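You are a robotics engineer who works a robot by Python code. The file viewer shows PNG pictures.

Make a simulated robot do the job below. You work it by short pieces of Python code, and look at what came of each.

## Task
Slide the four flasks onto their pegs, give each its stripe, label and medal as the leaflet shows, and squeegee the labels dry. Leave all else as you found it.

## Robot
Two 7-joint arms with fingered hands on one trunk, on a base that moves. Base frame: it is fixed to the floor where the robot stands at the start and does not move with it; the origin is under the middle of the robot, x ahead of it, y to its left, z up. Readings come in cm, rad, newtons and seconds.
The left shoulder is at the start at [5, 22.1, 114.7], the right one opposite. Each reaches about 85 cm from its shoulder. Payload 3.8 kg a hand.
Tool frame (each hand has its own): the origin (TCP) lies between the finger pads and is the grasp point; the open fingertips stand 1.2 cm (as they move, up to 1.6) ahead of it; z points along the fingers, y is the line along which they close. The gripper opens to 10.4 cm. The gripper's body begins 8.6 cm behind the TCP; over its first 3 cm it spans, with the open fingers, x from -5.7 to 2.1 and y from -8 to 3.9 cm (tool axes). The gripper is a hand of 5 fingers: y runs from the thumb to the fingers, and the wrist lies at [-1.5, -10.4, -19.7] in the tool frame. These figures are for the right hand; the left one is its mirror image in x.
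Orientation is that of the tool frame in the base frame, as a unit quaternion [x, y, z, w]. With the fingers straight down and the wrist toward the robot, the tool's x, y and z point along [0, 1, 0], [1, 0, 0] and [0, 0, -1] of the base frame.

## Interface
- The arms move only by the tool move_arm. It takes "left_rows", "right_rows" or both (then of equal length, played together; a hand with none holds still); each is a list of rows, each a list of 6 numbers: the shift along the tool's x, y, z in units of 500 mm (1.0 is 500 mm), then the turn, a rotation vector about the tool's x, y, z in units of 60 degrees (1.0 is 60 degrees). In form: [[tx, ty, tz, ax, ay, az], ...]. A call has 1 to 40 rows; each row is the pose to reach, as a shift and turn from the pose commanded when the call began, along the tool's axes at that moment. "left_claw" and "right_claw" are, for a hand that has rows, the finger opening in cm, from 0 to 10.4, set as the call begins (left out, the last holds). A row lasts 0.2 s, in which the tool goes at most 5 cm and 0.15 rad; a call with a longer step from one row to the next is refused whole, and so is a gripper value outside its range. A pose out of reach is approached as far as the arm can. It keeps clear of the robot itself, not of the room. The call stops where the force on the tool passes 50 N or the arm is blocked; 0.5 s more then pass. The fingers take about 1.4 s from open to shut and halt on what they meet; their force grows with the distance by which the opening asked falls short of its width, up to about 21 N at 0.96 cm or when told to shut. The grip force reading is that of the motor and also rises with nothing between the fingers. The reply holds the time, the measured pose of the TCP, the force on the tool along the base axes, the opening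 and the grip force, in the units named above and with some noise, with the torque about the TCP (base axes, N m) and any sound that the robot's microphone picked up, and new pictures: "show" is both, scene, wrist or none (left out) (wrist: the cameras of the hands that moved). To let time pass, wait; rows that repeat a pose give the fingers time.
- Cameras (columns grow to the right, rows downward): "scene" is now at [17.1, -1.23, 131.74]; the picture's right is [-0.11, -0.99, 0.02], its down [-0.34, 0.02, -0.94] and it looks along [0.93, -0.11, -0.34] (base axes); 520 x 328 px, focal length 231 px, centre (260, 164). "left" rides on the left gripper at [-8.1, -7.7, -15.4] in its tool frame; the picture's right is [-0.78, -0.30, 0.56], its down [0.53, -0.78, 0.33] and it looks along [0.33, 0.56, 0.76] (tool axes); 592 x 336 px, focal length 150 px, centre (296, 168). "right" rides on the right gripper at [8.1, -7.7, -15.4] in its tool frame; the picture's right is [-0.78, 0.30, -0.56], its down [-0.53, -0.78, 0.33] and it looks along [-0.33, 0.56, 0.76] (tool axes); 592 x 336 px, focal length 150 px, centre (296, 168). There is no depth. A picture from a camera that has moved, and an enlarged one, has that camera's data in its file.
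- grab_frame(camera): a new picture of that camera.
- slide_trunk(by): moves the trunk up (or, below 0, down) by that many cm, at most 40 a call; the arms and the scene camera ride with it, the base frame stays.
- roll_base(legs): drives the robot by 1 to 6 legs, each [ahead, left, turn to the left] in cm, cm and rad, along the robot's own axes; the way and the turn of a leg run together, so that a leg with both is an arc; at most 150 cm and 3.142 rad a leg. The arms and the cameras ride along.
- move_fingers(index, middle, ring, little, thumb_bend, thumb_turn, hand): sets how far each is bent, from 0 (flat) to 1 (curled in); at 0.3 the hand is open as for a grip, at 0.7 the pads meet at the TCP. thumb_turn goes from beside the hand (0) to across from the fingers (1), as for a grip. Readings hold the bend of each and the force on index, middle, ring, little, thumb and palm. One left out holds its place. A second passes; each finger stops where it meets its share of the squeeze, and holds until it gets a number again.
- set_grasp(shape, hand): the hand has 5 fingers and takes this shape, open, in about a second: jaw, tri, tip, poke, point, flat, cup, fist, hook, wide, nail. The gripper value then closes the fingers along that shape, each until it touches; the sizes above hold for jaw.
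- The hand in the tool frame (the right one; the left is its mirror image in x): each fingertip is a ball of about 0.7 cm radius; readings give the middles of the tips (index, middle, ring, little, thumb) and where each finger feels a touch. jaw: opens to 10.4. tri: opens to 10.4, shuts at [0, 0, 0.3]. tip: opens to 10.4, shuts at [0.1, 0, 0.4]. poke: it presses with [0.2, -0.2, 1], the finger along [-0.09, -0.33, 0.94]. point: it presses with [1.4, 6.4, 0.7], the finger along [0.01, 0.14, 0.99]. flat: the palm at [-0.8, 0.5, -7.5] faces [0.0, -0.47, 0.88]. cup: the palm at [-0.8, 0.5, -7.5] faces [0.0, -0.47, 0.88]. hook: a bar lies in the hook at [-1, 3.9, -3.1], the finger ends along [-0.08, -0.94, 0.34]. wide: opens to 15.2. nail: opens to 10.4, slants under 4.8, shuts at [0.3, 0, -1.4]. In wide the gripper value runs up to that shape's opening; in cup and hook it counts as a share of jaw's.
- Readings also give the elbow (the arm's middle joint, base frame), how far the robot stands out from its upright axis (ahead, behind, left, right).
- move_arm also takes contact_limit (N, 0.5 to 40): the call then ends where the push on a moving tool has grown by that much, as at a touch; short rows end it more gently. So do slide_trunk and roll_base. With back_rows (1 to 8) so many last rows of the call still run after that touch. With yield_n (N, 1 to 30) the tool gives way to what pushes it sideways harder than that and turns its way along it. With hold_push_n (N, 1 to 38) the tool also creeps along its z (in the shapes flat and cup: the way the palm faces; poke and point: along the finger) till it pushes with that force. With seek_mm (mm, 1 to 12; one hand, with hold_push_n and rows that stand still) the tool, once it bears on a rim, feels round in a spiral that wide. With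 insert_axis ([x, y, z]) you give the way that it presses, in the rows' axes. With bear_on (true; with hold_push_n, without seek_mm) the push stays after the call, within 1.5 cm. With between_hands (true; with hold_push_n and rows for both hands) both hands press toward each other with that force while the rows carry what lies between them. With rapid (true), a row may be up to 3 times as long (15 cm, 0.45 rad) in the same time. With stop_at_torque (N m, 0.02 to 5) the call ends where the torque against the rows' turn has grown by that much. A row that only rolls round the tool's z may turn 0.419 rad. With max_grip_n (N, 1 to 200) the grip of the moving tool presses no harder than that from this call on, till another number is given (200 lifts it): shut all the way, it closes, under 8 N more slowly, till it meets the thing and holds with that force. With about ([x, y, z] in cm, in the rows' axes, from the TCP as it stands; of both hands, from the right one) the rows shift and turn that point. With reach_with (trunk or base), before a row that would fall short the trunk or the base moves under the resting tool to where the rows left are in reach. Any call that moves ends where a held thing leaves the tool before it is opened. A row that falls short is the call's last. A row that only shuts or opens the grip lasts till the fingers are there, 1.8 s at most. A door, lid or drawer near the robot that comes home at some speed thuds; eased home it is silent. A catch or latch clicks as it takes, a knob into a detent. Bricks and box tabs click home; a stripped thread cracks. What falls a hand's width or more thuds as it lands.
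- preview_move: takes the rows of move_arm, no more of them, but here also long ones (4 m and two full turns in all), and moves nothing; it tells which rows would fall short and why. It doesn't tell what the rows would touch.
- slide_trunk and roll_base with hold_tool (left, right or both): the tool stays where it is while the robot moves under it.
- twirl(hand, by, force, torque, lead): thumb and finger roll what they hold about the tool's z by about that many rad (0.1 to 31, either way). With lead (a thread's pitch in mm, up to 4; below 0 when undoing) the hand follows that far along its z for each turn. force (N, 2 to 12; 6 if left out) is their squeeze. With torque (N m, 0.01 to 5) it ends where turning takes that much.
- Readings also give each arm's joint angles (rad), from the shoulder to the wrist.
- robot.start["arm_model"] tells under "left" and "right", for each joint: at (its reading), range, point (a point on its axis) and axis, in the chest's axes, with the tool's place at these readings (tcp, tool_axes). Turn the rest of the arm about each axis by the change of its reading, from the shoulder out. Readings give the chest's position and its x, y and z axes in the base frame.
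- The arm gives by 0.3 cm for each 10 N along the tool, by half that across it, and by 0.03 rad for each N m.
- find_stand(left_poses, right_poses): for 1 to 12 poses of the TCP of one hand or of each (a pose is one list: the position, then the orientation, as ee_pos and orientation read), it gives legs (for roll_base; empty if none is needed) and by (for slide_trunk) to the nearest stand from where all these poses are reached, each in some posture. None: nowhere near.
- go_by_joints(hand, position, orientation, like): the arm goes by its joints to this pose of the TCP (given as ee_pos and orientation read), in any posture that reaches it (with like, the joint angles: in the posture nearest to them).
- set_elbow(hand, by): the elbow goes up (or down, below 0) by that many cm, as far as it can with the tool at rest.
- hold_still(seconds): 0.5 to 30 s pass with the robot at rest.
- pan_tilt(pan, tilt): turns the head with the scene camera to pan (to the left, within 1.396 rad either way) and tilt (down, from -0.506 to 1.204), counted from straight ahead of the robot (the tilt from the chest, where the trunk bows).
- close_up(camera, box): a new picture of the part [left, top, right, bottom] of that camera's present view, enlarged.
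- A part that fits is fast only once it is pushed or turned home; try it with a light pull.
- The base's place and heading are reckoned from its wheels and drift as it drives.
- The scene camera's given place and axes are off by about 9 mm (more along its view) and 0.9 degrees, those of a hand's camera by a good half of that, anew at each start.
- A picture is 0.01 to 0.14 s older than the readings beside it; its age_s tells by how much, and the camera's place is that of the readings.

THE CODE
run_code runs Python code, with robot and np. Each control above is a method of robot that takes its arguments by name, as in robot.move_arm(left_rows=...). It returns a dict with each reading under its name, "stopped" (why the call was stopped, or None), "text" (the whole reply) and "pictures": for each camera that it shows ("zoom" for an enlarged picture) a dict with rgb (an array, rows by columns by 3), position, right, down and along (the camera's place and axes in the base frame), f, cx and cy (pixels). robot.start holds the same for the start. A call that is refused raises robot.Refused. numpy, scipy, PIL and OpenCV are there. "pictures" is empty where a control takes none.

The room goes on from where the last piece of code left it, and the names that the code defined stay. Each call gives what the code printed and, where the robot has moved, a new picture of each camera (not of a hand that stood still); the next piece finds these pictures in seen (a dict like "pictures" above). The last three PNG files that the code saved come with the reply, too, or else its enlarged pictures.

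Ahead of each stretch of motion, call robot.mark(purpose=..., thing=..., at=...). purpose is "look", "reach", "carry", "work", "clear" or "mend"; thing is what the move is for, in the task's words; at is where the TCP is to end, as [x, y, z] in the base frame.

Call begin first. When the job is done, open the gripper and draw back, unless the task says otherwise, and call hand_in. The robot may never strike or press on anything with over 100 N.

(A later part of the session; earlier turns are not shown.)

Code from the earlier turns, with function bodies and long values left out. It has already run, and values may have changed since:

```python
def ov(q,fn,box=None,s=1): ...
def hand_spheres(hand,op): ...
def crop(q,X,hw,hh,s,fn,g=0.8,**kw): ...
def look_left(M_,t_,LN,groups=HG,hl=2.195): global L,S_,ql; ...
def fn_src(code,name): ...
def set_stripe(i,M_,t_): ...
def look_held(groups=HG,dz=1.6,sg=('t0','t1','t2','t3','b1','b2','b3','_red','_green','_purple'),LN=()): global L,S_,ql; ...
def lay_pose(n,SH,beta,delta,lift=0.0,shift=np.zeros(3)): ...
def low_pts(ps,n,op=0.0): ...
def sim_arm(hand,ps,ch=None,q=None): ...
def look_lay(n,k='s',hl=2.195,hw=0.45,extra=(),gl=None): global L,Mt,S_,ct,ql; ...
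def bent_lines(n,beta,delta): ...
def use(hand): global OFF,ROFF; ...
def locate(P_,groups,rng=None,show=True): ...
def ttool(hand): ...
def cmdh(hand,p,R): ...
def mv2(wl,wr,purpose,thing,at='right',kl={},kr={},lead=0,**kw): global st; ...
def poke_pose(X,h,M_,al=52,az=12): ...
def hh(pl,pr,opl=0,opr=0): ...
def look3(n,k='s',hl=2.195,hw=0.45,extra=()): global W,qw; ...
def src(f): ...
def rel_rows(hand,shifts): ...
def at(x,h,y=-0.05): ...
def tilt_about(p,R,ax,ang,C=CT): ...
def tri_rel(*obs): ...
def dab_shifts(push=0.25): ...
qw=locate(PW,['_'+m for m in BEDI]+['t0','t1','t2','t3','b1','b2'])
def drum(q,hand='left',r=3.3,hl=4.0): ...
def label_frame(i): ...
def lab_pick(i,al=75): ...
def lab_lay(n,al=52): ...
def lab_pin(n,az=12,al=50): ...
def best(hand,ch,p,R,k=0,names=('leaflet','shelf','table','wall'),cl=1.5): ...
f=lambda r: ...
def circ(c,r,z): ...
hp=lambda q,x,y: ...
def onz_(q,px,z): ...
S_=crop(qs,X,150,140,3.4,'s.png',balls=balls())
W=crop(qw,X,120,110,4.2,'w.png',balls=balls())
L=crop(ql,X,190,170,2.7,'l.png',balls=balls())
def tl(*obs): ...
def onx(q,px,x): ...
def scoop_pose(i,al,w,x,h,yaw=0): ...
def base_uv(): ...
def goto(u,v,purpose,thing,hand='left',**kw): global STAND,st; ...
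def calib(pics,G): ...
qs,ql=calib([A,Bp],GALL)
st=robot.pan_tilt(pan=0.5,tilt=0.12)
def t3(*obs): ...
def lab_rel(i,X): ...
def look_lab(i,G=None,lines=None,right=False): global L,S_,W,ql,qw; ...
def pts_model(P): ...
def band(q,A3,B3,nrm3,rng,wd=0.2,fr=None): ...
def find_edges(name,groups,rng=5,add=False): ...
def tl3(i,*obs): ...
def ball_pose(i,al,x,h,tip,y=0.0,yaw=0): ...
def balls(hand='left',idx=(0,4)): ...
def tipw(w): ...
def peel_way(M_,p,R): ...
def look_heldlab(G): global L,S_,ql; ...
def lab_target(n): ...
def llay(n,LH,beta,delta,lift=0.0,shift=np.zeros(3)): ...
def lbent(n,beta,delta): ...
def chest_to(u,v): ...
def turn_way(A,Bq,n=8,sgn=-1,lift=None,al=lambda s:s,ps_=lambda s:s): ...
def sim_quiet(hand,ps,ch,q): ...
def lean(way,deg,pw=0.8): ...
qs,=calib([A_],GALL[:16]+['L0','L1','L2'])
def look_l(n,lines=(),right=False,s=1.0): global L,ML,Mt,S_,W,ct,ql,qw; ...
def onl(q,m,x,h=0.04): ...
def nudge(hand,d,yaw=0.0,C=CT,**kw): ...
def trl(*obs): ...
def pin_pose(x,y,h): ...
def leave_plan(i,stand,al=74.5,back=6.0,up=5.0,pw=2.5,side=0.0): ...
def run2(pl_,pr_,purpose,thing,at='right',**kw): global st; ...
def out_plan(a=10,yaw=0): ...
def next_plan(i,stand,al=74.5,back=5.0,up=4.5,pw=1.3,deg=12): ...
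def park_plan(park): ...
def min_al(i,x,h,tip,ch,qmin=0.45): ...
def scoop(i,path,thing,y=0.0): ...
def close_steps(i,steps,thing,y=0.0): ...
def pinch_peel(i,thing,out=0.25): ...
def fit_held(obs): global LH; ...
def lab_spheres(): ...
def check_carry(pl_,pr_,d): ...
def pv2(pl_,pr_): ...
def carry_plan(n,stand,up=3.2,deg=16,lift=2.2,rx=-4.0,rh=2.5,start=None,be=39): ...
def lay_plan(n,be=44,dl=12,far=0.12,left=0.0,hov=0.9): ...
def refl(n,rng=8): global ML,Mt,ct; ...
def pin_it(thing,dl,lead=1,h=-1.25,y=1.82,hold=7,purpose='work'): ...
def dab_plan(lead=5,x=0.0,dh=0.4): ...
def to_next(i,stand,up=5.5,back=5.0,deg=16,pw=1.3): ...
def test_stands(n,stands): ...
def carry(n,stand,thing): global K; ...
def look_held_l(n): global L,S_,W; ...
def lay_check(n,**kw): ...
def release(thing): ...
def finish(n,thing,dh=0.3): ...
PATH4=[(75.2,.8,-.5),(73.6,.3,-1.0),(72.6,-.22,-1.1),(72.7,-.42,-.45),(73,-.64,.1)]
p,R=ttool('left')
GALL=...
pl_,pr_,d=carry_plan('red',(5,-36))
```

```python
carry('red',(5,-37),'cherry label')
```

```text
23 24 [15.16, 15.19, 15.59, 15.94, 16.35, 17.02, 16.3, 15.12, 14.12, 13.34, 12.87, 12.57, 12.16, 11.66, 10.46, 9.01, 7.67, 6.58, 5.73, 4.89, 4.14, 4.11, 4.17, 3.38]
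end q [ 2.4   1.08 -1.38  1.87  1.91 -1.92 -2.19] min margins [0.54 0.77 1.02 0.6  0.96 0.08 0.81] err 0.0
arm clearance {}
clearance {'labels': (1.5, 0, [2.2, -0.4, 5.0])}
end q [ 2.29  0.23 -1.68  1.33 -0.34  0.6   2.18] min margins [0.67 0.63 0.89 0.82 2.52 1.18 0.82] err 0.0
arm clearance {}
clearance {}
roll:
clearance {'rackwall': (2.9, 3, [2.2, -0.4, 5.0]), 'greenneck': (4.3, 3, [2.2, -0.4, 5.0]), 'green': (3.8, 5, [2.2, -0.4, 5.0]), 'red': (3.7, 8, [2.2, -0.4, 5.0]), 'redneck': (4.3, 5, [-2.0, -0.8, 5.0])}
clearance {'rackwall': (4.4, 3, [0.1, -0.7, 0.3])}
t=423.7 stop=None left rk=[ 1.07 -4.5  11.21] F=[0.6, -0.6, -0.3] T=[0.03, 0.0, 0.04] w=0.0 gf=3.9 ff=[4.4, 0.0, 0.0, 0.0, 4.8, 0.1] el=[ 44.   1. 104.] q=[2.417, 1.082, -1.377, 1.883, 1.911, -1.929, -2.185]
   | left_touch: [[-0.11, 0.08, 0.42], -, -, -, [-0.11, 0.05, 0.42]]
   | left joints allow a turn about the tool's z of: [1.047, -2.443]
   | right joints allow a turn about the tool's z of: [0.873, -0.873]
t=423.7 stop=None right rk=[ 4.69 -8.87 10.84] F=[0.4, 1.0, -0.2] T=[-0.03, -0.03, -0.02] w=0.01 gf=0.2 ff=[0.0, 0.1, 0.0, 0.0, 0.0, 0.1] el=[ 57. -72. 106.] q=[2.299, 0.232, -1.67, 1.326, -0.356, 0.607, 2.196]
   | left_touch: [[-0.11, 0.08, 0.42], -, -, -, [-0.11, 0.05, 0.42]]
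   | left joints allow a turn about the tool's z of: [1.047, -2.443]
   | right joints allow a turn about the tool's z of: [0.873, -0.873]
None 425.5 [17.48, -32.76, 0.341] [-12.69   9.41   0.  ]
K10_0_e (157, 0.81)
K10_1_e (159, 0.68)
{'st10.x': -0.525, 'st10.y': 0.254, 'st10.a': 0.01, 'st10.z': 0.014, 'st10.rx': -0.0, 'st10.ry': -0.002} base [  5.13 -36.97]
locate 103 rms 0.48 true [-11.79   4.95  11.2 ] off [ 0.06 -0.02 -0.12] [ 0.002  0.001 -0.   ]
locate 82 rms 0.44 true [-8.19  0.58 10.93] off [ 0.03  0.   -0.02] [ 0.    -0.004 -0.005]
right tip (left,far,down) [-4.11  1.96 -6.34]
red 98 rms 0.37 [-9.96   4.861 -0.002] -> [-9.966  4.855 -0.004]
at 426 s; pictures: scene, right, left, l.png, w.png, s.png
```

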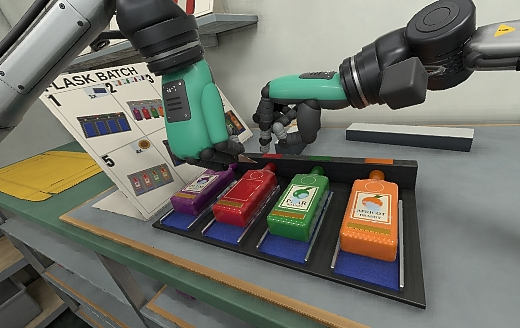

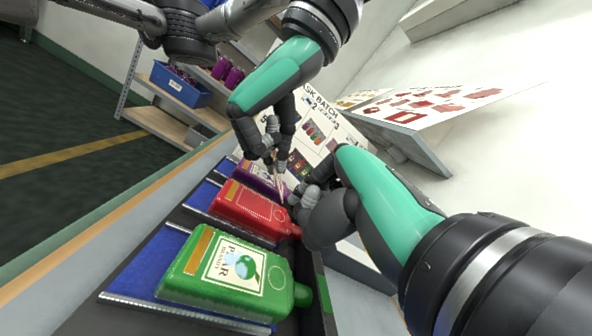

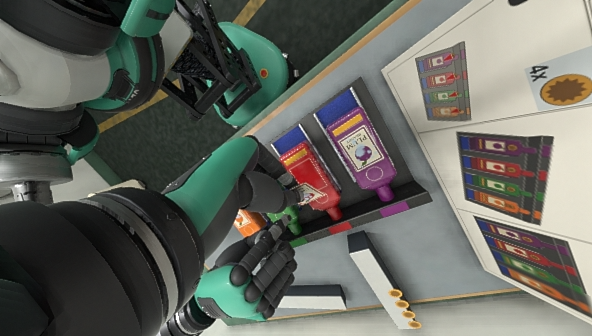

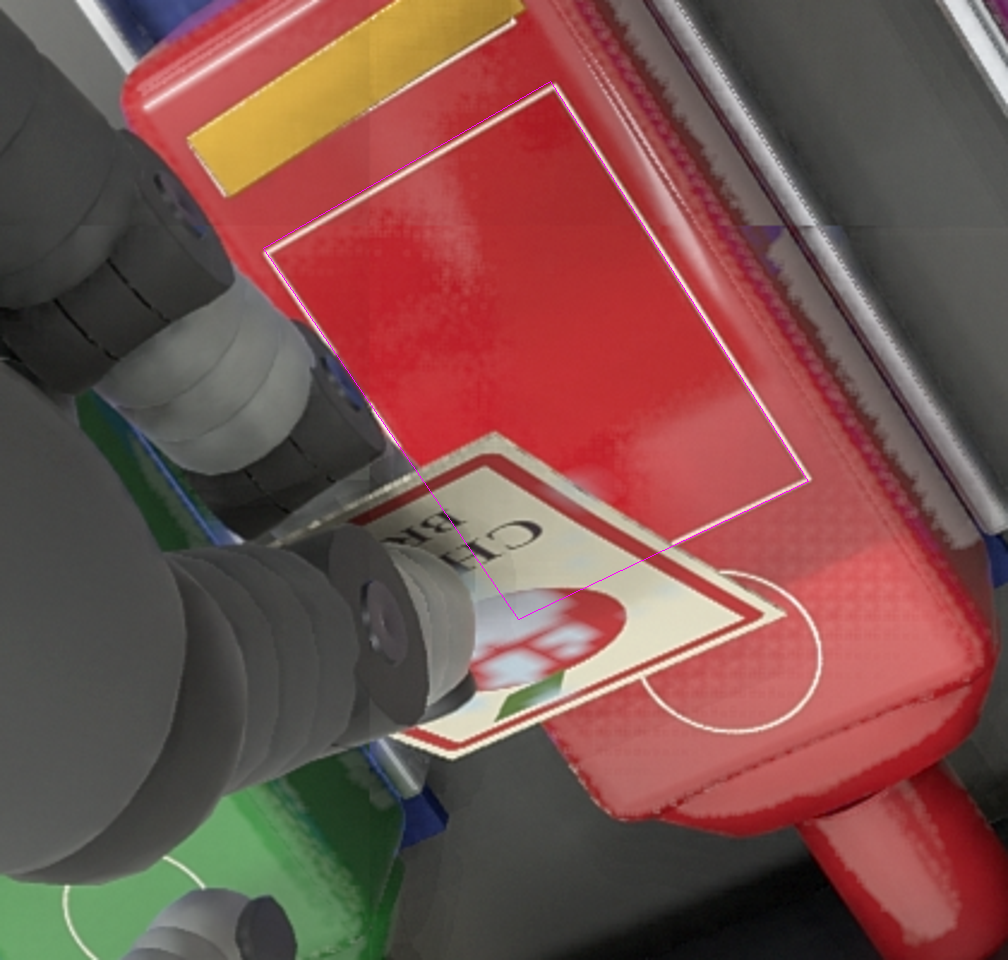

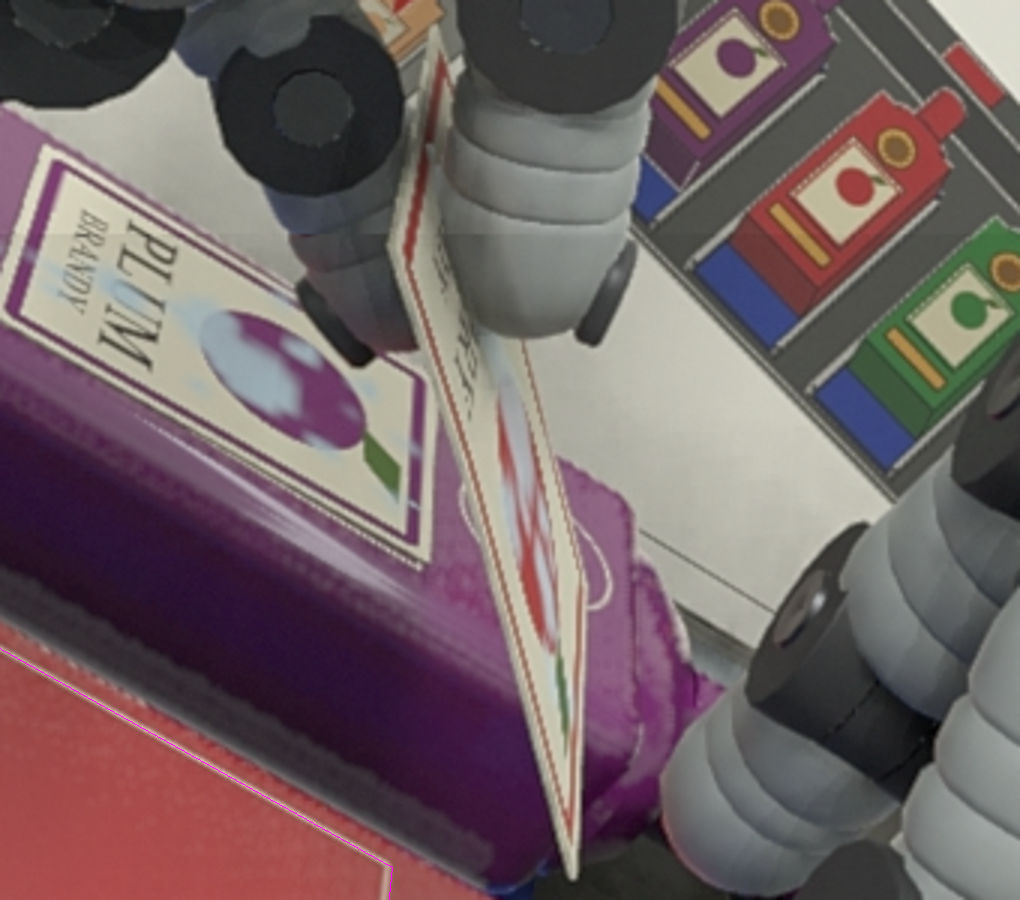

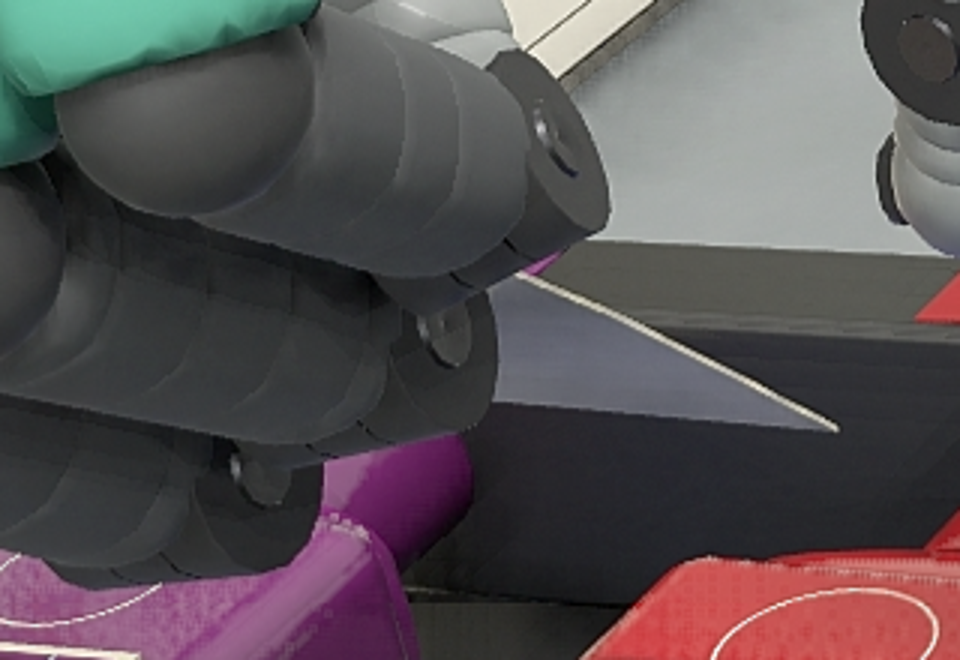

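```python
fit_held([(ql,'BL',L(496,432)),(ql,'BR',L(785,614)),(ql,'FR',L(452,760)),(qw,'BL',W(437,30)),(qw,'FL',W(389,245)),(qw,'FR',W(575,880)),(qw,'BR',W(585,573)),(qs,'FR',S_(838,430))])
pl_,pr_=lay_check('red',be=43,dl=11.8,left=-0.05,far=0.2)
run2(pl_,pr_,'carry','cherry label',at='left')
look_l('red',right=True,lines=lambda:lbent('red',43,11.8))
```

```text
plate rms 1.315 sd [0.1 0.1 0.1] [0.   0.01 0.01]
LH rot vs nominal [-2.9 -2.3  0.3] t [ 0.03 -0.23  2.05] nominal [-0.   -0.32  2.19]
left BL [-0.7 -0.4] left BR [-0.  -0.1] left FR [-0.2 -2.1] right BL [-0.4 -1.7] right FL [0.7 1. ] right FR [ 0.6 -1.3] right BR [1.5 3.5] scene FR [-0.7 -0.7] 
10 12 [3.35, 3.25, 3.13, 2.99, 2.88, 2.71, 2.45, 2.03, 1.62, 1.39, 1.25, 1.21]
alpha 47.3 index centre [ 1.5   0.04 -1.19]
end q [ 2.33  1.14 -1.42  1.97  1.89 -1.84 -2.17] min margins [0.56 1.42 1.14 0.55 0.95 0.09 0.82] err 0.0
arm clearance {}
clearance {'red': (0.2, 9, [-0.1, 0.7, 0.4]), 'beds': (2.8, 9, [-0.1, 0.7, 0.4]), 'green': (2.9, 9, [4.4, 3.1, -4.5])}
end q [ 2.21  0.13 -1.69  1.27 -0.37  0.53  2.14] min margins [0.67 0.53 0.88 1.17 2.49 1.4  0.81] err 0.0
arm clearance {}
clearance {'green': (2.3, 7, [0.1, -1.9, -1.8]), 'red': (0.3, 11, [0.1, -0.7, 0.3]), 'beds': (2.9, 11, [0.1, -0.7, 0.3])}
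t=428.8 stop=None left rk=[-11.88   4.66   6.01] F=[-0.2, -1.3, -0.7] T=[0.0, 0.0, 0.0] w=0.0 gf=3.9 ff=[4.4, 0.0, 0.0, 0.0, 4.7, 0.0] el=[ 31.  11. 102.] q=[2.316, 1.143, -1.396, 1.967, 1.888, -1.848, -2.168]
   | left_touch: [[-0.05, -0.04, 0.44], -, -, -, [-0.11, -0.07, 0.45]]
   | left joints allow a turn about the tool's z of: [1.222, -2.269]
   | right joints allow a turn about the tool's z of: [0.873, -0.873]
t=428.8 stop=None right rk=[-8.17  4.41  6.11] F=[0.3, -0.2, -0.2] T=[-0.02, -0.03, 0.01] w=0.01 gf=0.1 ff=[0.0, 0.0, 0.0, 0.1, 0.0, 0.0] el=[ 45. -60. 104.] q=[2.215, 0.129, -1.691, 1.281, -0.374, 0.527, 2.147]
   | left_touch: [[-0.05, -0.04, 0.44], -, -, -, [-0.11, -0.07, 0.45]]
   | left joints allow a turn about the tool's z of: [1.222, -2.269]
   | right joints allow a turn about the tool's z of: [0.873, -0.873]
locate 94 rms 0.6 true [-11.86   4.74   6.  ] off [ 0.02  0.08 -0.01] [0.003 0.001 0.002]
locate 48 rms 0.46 true [-8.23  4.39  6.07] off [-0.06 -0.01 -0.04] [ 0.002 -0.001 -0.005]
right tip (left,far,down) [-0.29  1.91 -1.48]
at 429 s; pictures: scene, right, left, l.png, s.png, w.png
```

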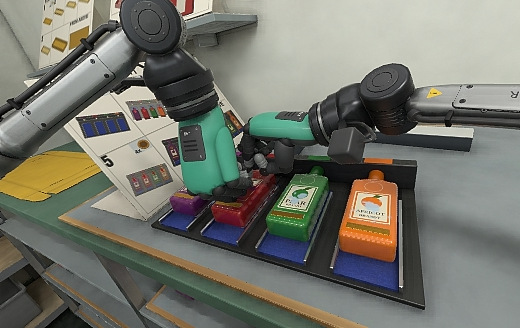

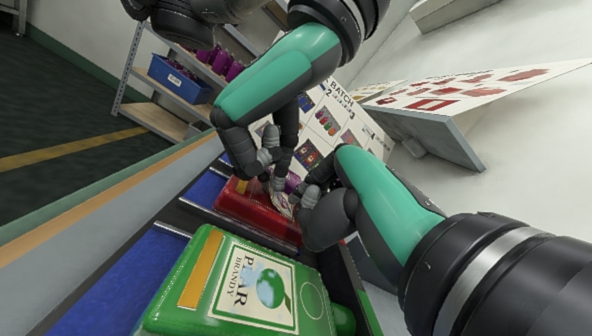

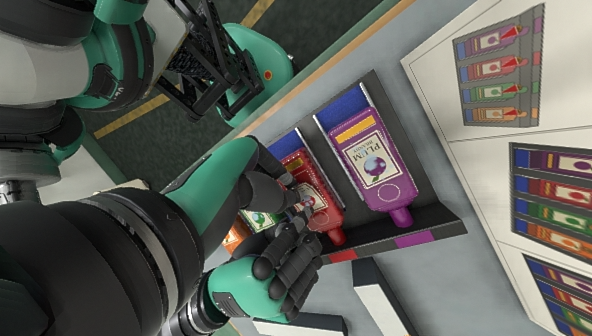

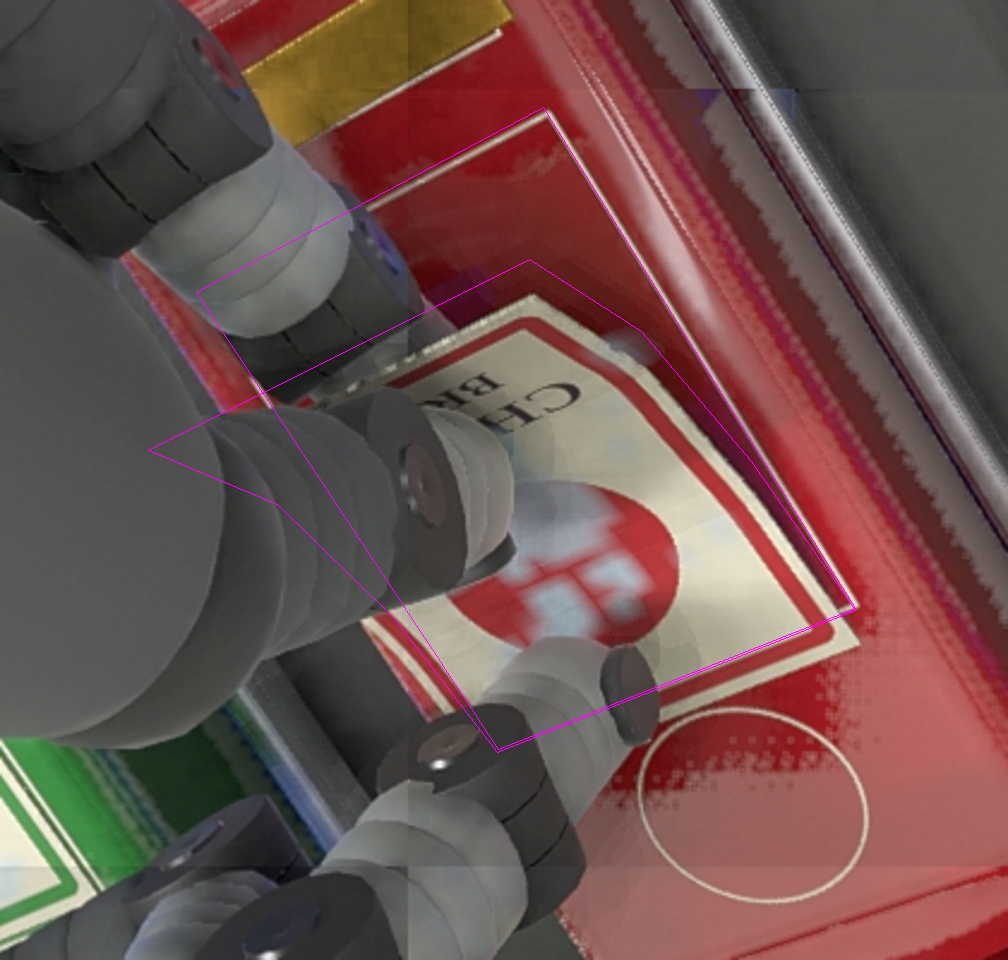

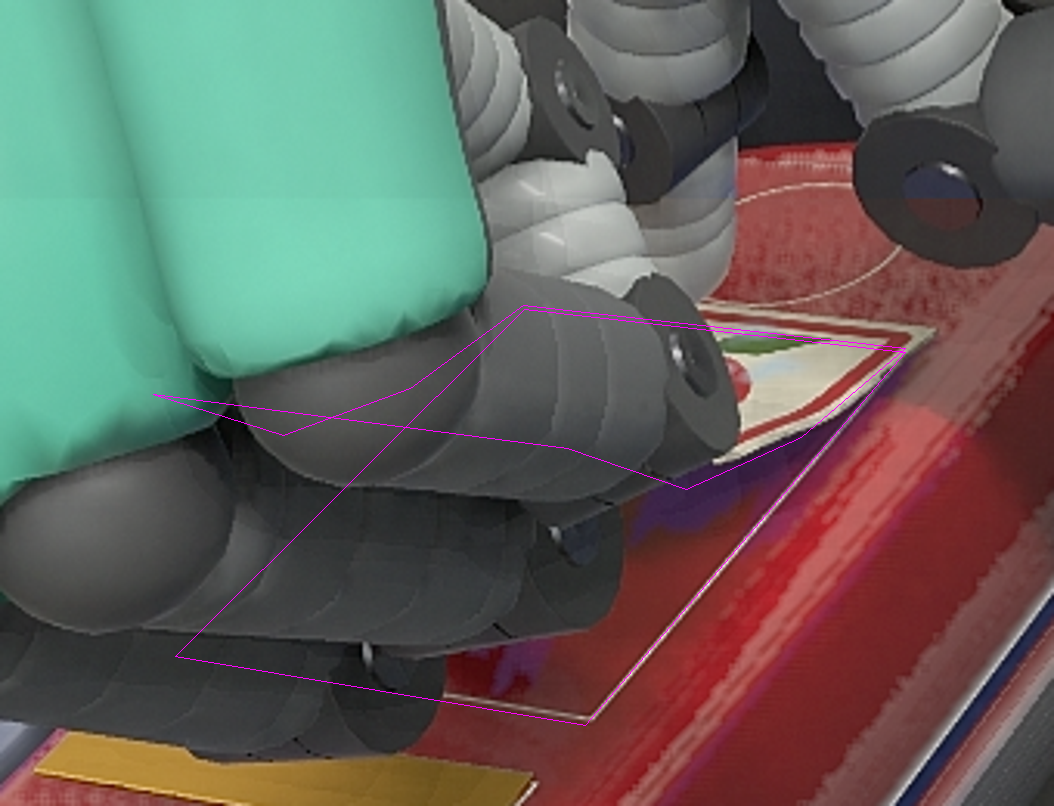

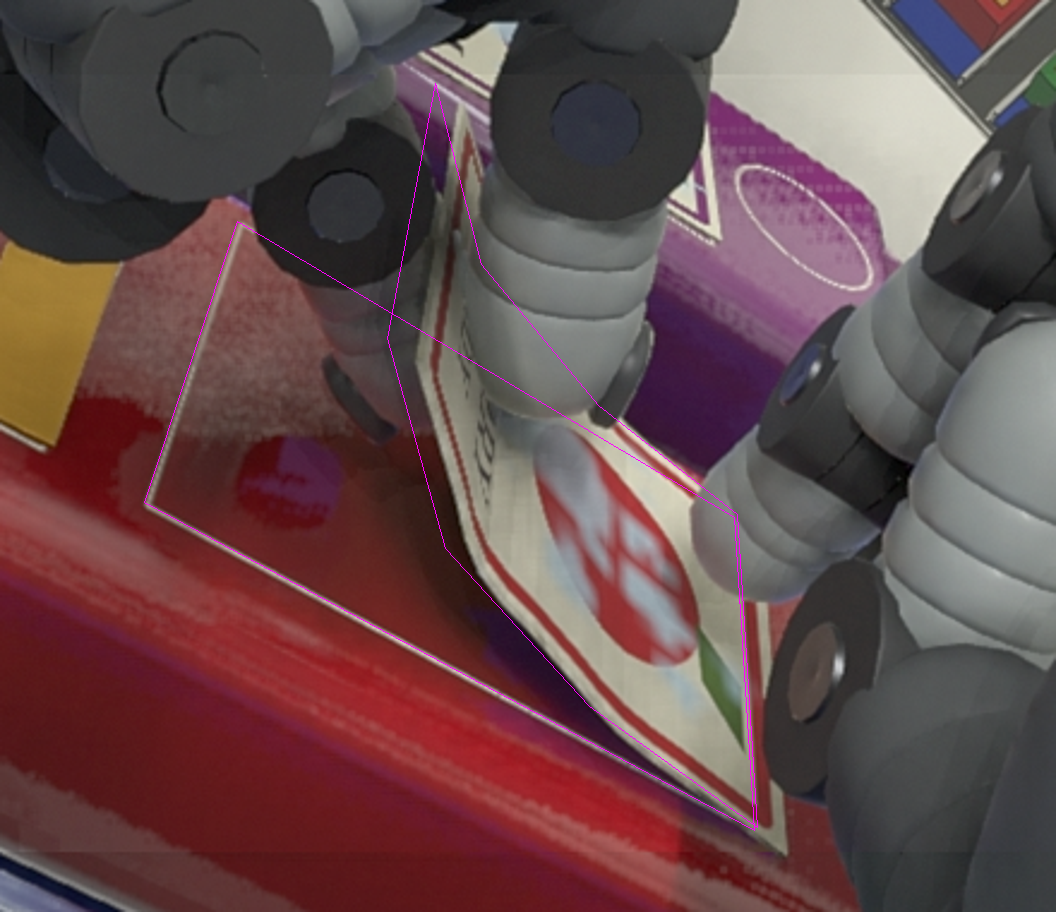

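```python
print('BR',onl(ql,L,(860,644)),'outline',onl(ql,L,(858,606),0))
print('FR',onl(qw,W,(787,858)),onl(qs,S_,(936,328)),trl((qw,W,(787,858)),(qs,S_,(936,328))))
print('BL',trl((ql,L,(533,294)),(qw,W,(461,104))),'h1 F',trl((qw,W,(477,570)),(qs,S_,(715,465))),'h2 F',trl((qw,W,(615,725)),(qs,S_,(832,416))),'far edge',onl(ql,L,(662,720)))
```

```text
BR [-3.23  1.94 -0.04] outline [-2.87  2.12  0.  ]
FR [-3.18 -2.26 -0.04] [-3.27 -2.21 -0.04] [-3.16 -2.29 -0.09]
BL [ 1.97  1.96 -2.26] h1 F [ 0.6  -2.26 -1.04] h2 F [-1.11 -2.35 -0.46] far edge [-3.22 -0.29 -0.04]
at 429 s; pictures: none, as the robot has not moved
```

```python
pin_it('cherry label',(0.19,0.16),lead=1,h=-1.15,y=1.98,hold=6)
look_l('red',right=True)
```

```text
t=431.3 stop=None left rk=[-12.06   4.82   6.15] F=[0.7, 0.9, -0.7] T=[0.0, -0.01, 0.0] w=0.0 gf=4.8 ff=[4.5, 0.0, 0.0, 0.0, 4.7, 0.0] el=[ 31.  11. 102.] q=[2.316, 1.152, -1.395, 1.972, 1.89, -1.848, -2.169]
   | left_mean force: [1.03, 1.03, -1.02]
   | left_touch: [[-0.08, 0.01, 0.44], -, -, -, [-0.08, 0.03, 0.42]]
   | right_mean force: [-0.44, -2.13, 14.41]
   | right_touch: [[0.17, -0.21, 0.69], -, -, -, -]
   | left joints allow a turn about the tool's z of: [1.222, -2.269]
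   | right joints allow a turn about the tool's z of: [1.047, -0.873]
t=431.3 stop=None right rk=[-8.3   4.37  4.89] F=[-0.8, -1.4, 14.1] T=[0.04, 0.06, 0.02] w=0.01 gf=0.1 ff=[14.8, 0.0, 0.1, 0.1, 0.1, 0.0] el=[ 46. -60. 103.] q=[2.185, 0.138, -1.691, 1.3, -0.377, 0.503, 2.124]
   | left_mean force: [1.03, 1.03, -1.02]
   | left_touch: [[-0.08, 0.01, 0.44], -, -, -, [-0.08, 0.03, 0.42]]
   | right_mean force: [-0.44, -2.13, 14.41]
   | right_touch: [[0.17, -0.21, 0.69], -, -, -, -]
   | left joints allow a turn about the tool's z of: [1.222, -2.269]
   | right joints allow a turn about the tool's z of: [1.047, -0.873]
locate 90 rms 0.51 true [-12.13   4.86   6.07] off [-0.07  0.04 -0.08] [0.002 0.003 0.001]
locate 52 rms 0.42 true [-8.38  4.38  4.91] off [-0.08  0.02  0.02] [ 0.002 -0.002 -0.003]
right tip (left,far,down) [-0.19  1.87 -0.38]
at 431 s; pictures: scene, right, l.png, s.png, w.png
```

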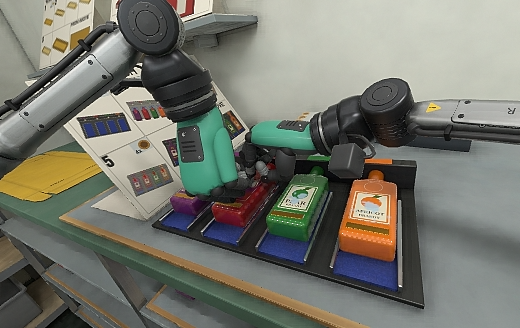

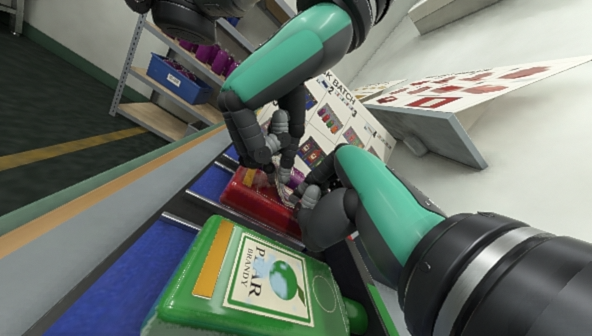

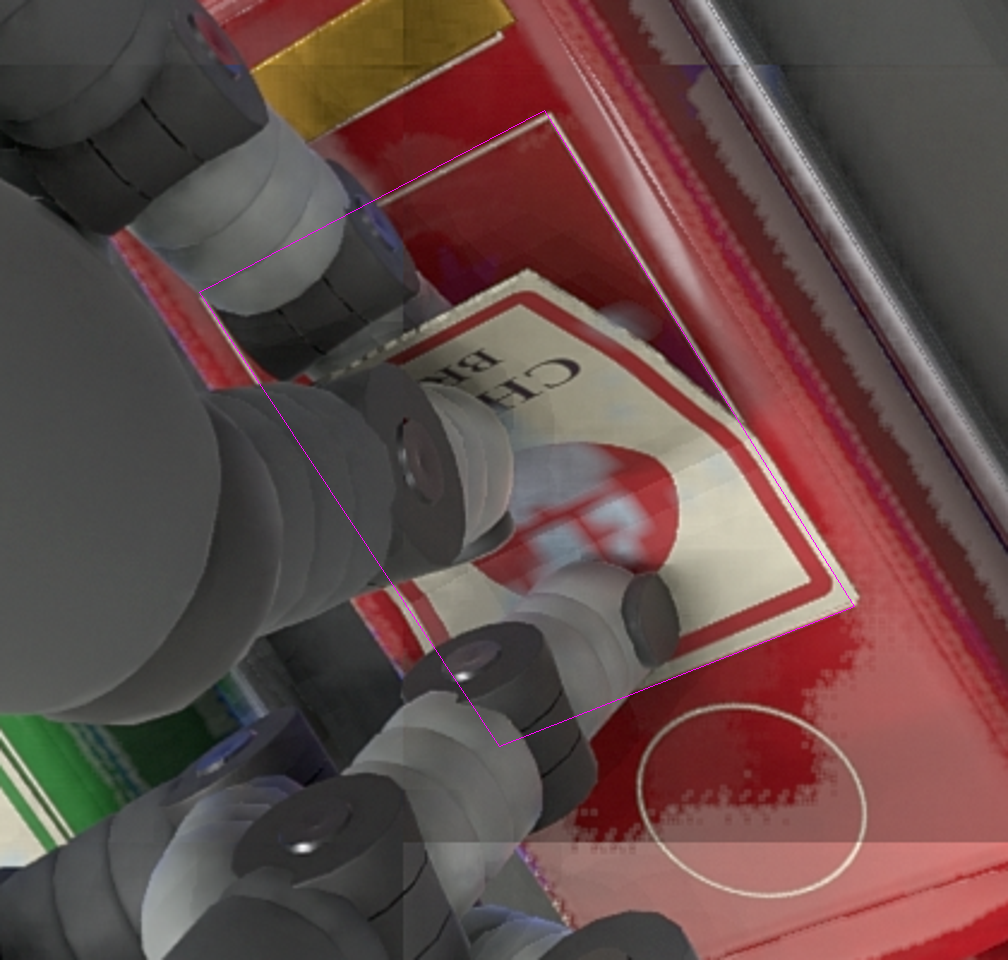

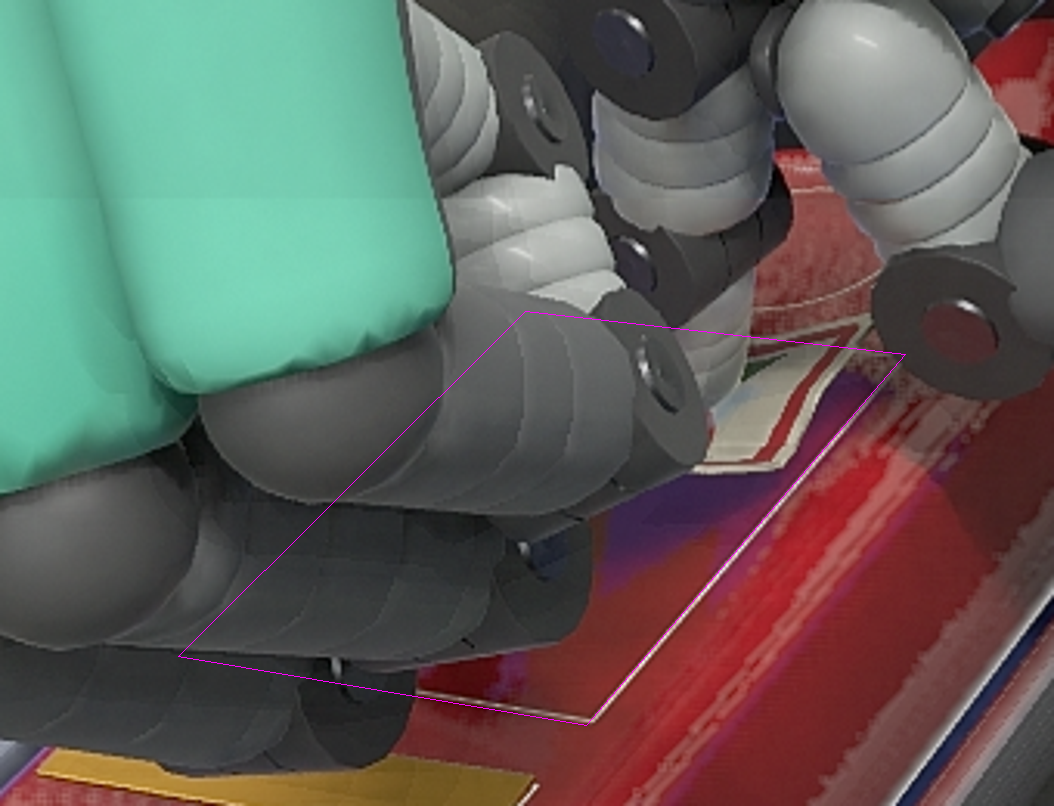

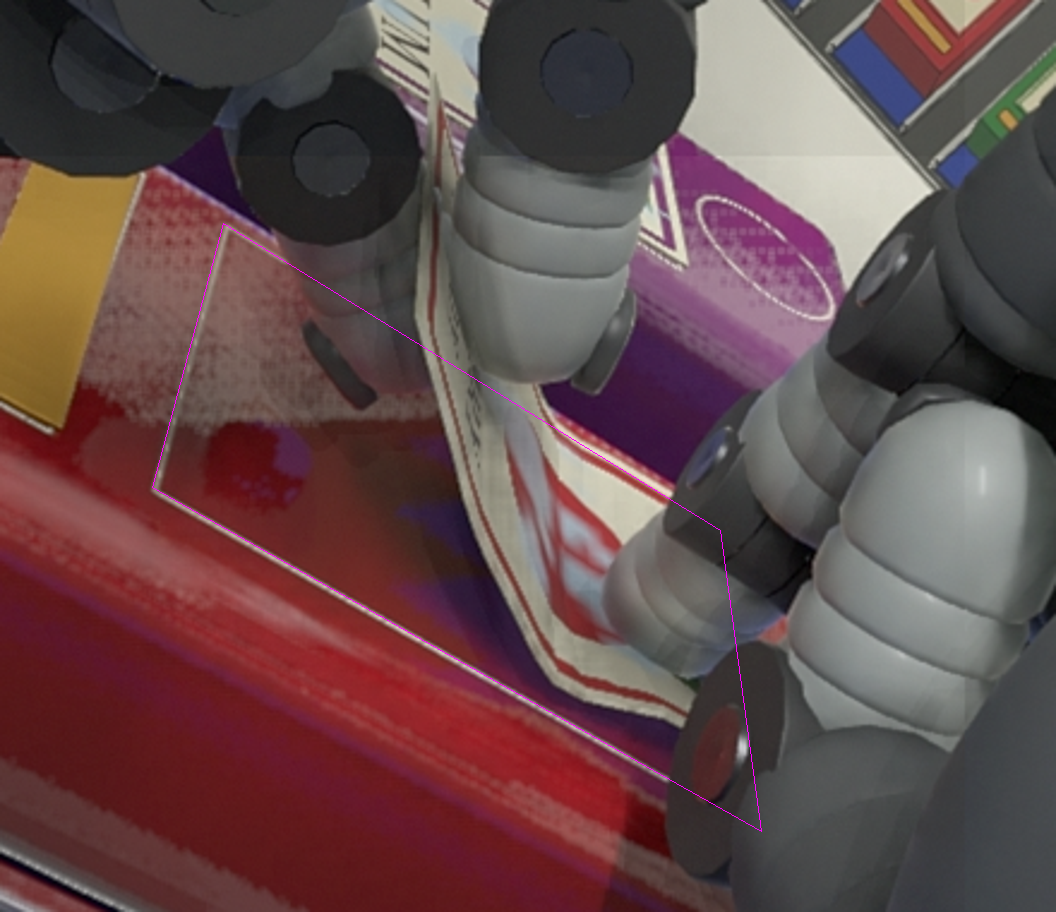

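```python
release('cherry label')
look_l('red',right=True)
```

```text
t=433.9 stop=None left rk=[-12.29   4.81   6.45] F=[0.2, 0.6, 0.4] T=[-0.02, -0.04, 0.0] w=1.03 gf=0.2 ff=[0.0, 0.0, 0.0, 0.0, 0.0, 0.1] el=[ 30.  11. 102.] q=[2.316, 1.152, -1.388, 1.976, 1.895, -1.855, -2.166]
   | right_touch: [[0.25, -0.16, 0.53], -, -, -, -]
   | left joints allow a turn about the tool's z of: [1.222, -2.269]
   | right joints allow a turn about the tool's z of: [1.047, -0.873]
t=433.9 stop=None right rk=[-8.27  4.25  5.  ] F=[-3.6, -2.6, 13.9] T=[-0.02, 0.07, -0.01] w=0.01 gf=0.0 ff=[13.5, 0.0, 0.0, 0.0, 0.0, 0.0] el=[ 46. -60. 103.] q=[2.183, 0.131, -1.689, 1.286, -0.377, 0.513, 2.121]
   | right_touch: [[0.25, -0.16, 0.53], -, -, -, -]
   | left joints allow a turn about the tool's z of: [1.222, -2.269]
   | right joints allow a turn about the tool's z of: [1.047, -0.873]
locate 94 rms 0.55 true [-12.35   4.82   6.28] off [-0.06  0.01 -0.17] [0.001 0.002 0.002]
locate 48 rms 0.4 true [-8.31  4.41  4.93] off [-0.04  0.17 -0.07] [-0.001 -0.001 -0.002]
right tip (left,far,down) [-0.16  1.95 -0.4 ]
at 434 s; pictures: scene, left, l.png, s.png, w.png
```

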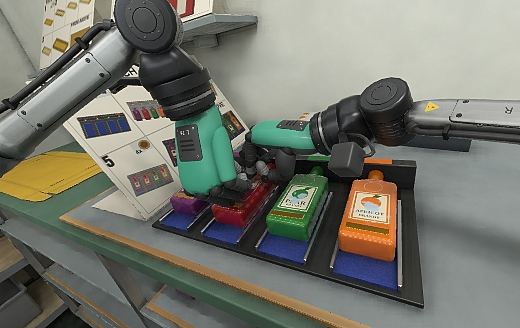

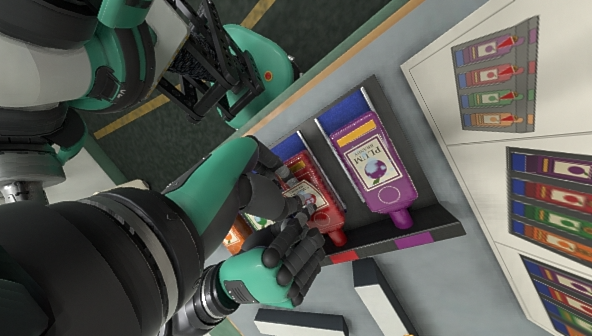

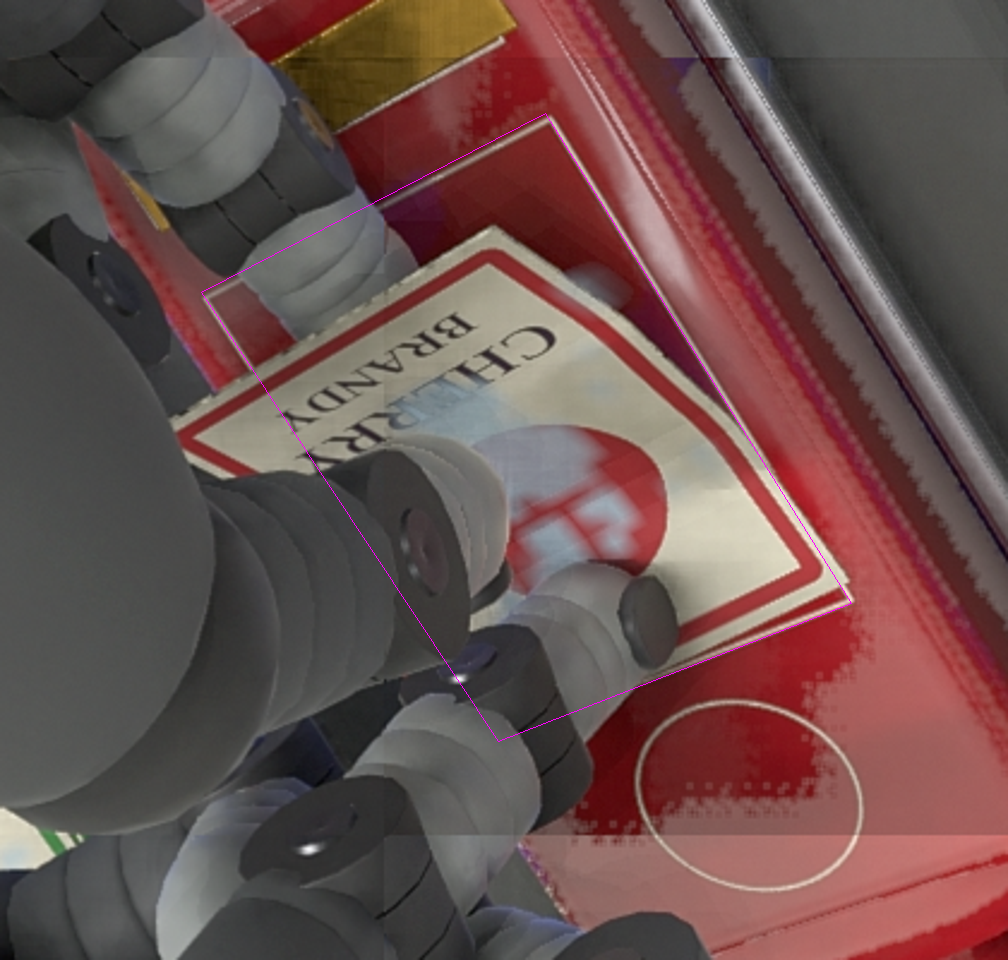

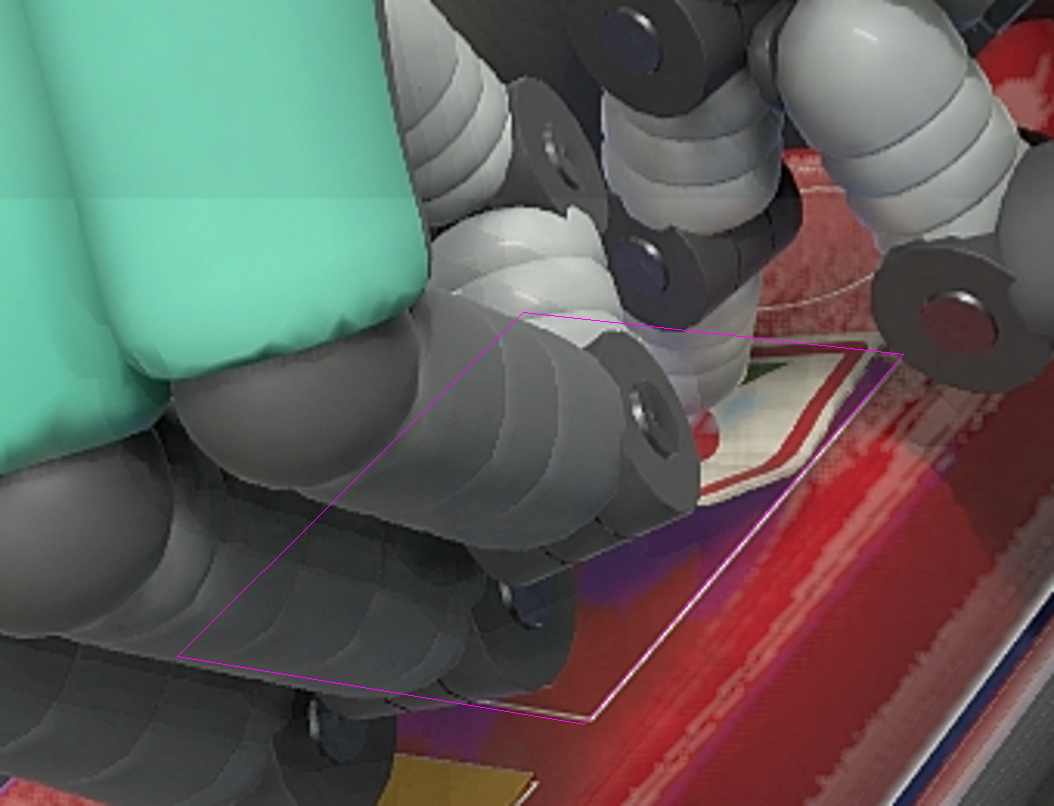

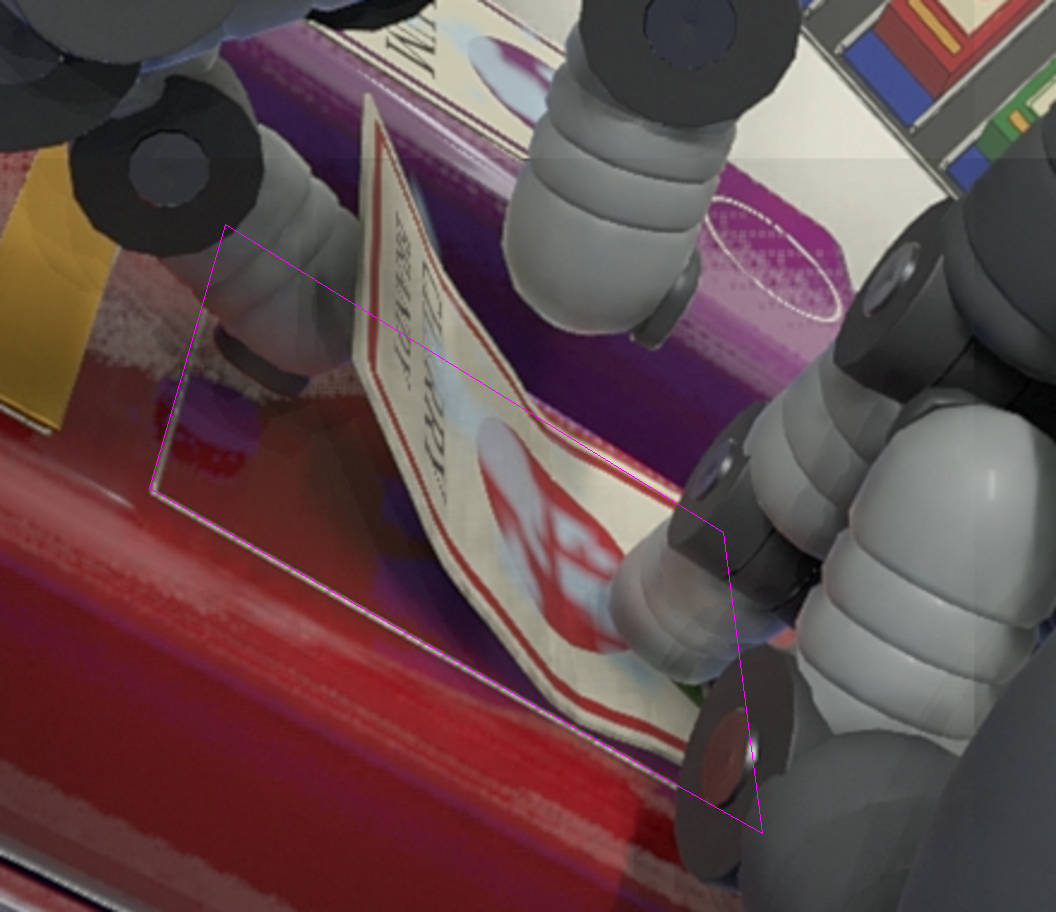

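```python
finish('red','cherry label',dh=0.35)
```

```text
7 21 [1.73, 2.64, 3.26, 4.1, 4.79, 4.26, 3.88, 3.89, 3.83, 3.83, 3.83, 3.82, 2.9, 2.01, 2.09, 2.22, 2.27, 2.35, 2.4, 2.18, 2.15]
end q [ 2.42  1.26 -1.31  2.17  1.89 -1.87 -1.92] min margins [0.54 1.31 1.18 0.34 0.95 0.13 0.84] err 0.0
arm clearance {}
clearance {'beds': (2.9, 0, [-0.1, 1.1, 0.4]), 'red': (0.4, 0, [-0.1, 1.1, 0.4])}
t=439.4 stop=None left rk=[-16.82   6.    10.47] F=[-0.2, -0.4, 0.6] T=[0.0, -0.04, 0.0] w=1.03 gf=0.0 ff=[0.0, 0.1, 0.0, 0.0, 0.0, 0.1] el=[ 27.  12. 103.] q=[2.44, 1.264, -1.325, 2.176, 1.899, -1.873, -1.915]
   | left joints allow a turn about the tool's z of: [0.873, -1.571]
   | right joints allow a turn about the tool's z of: [0.873, -1.047]
t=439.4 stop=None right rk=[-11.85   4.59   6.4 ] F=[0.7, -0.4, 0.4] T=[0.01, 0.01, 0.02] w=0.01 gf=0.0 ff=[0.0, 0.0, 0.0, 0.0, 0.0, 0.1] el=[ 45. -61. 106.] q=[2.276, 0.169, -1.726, 1.438, -0.367, 0.422, 2.204]
   | left joints allow a turn about the tool's z of: [0.873, -1.571]
   | right joints allow a turn about the tool's z of: [0.873, -1.047]
locate 103 rms 0.53 true [-16.86   5.97  10.3 ] off [-0.04 -0.03 -0.17] [0.002 0.002 0.   ]
locate 36 rms 0.53 true [-11.76   4.68   6.45] off [0.09 0.1  0.06] [-0.002 -0.001 -0.003]
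right tip (left,far,down) [-0.09 -1.61 -1.82]
at 439 s; pictures: scene, right, left, l.png, s.png, w.png
```

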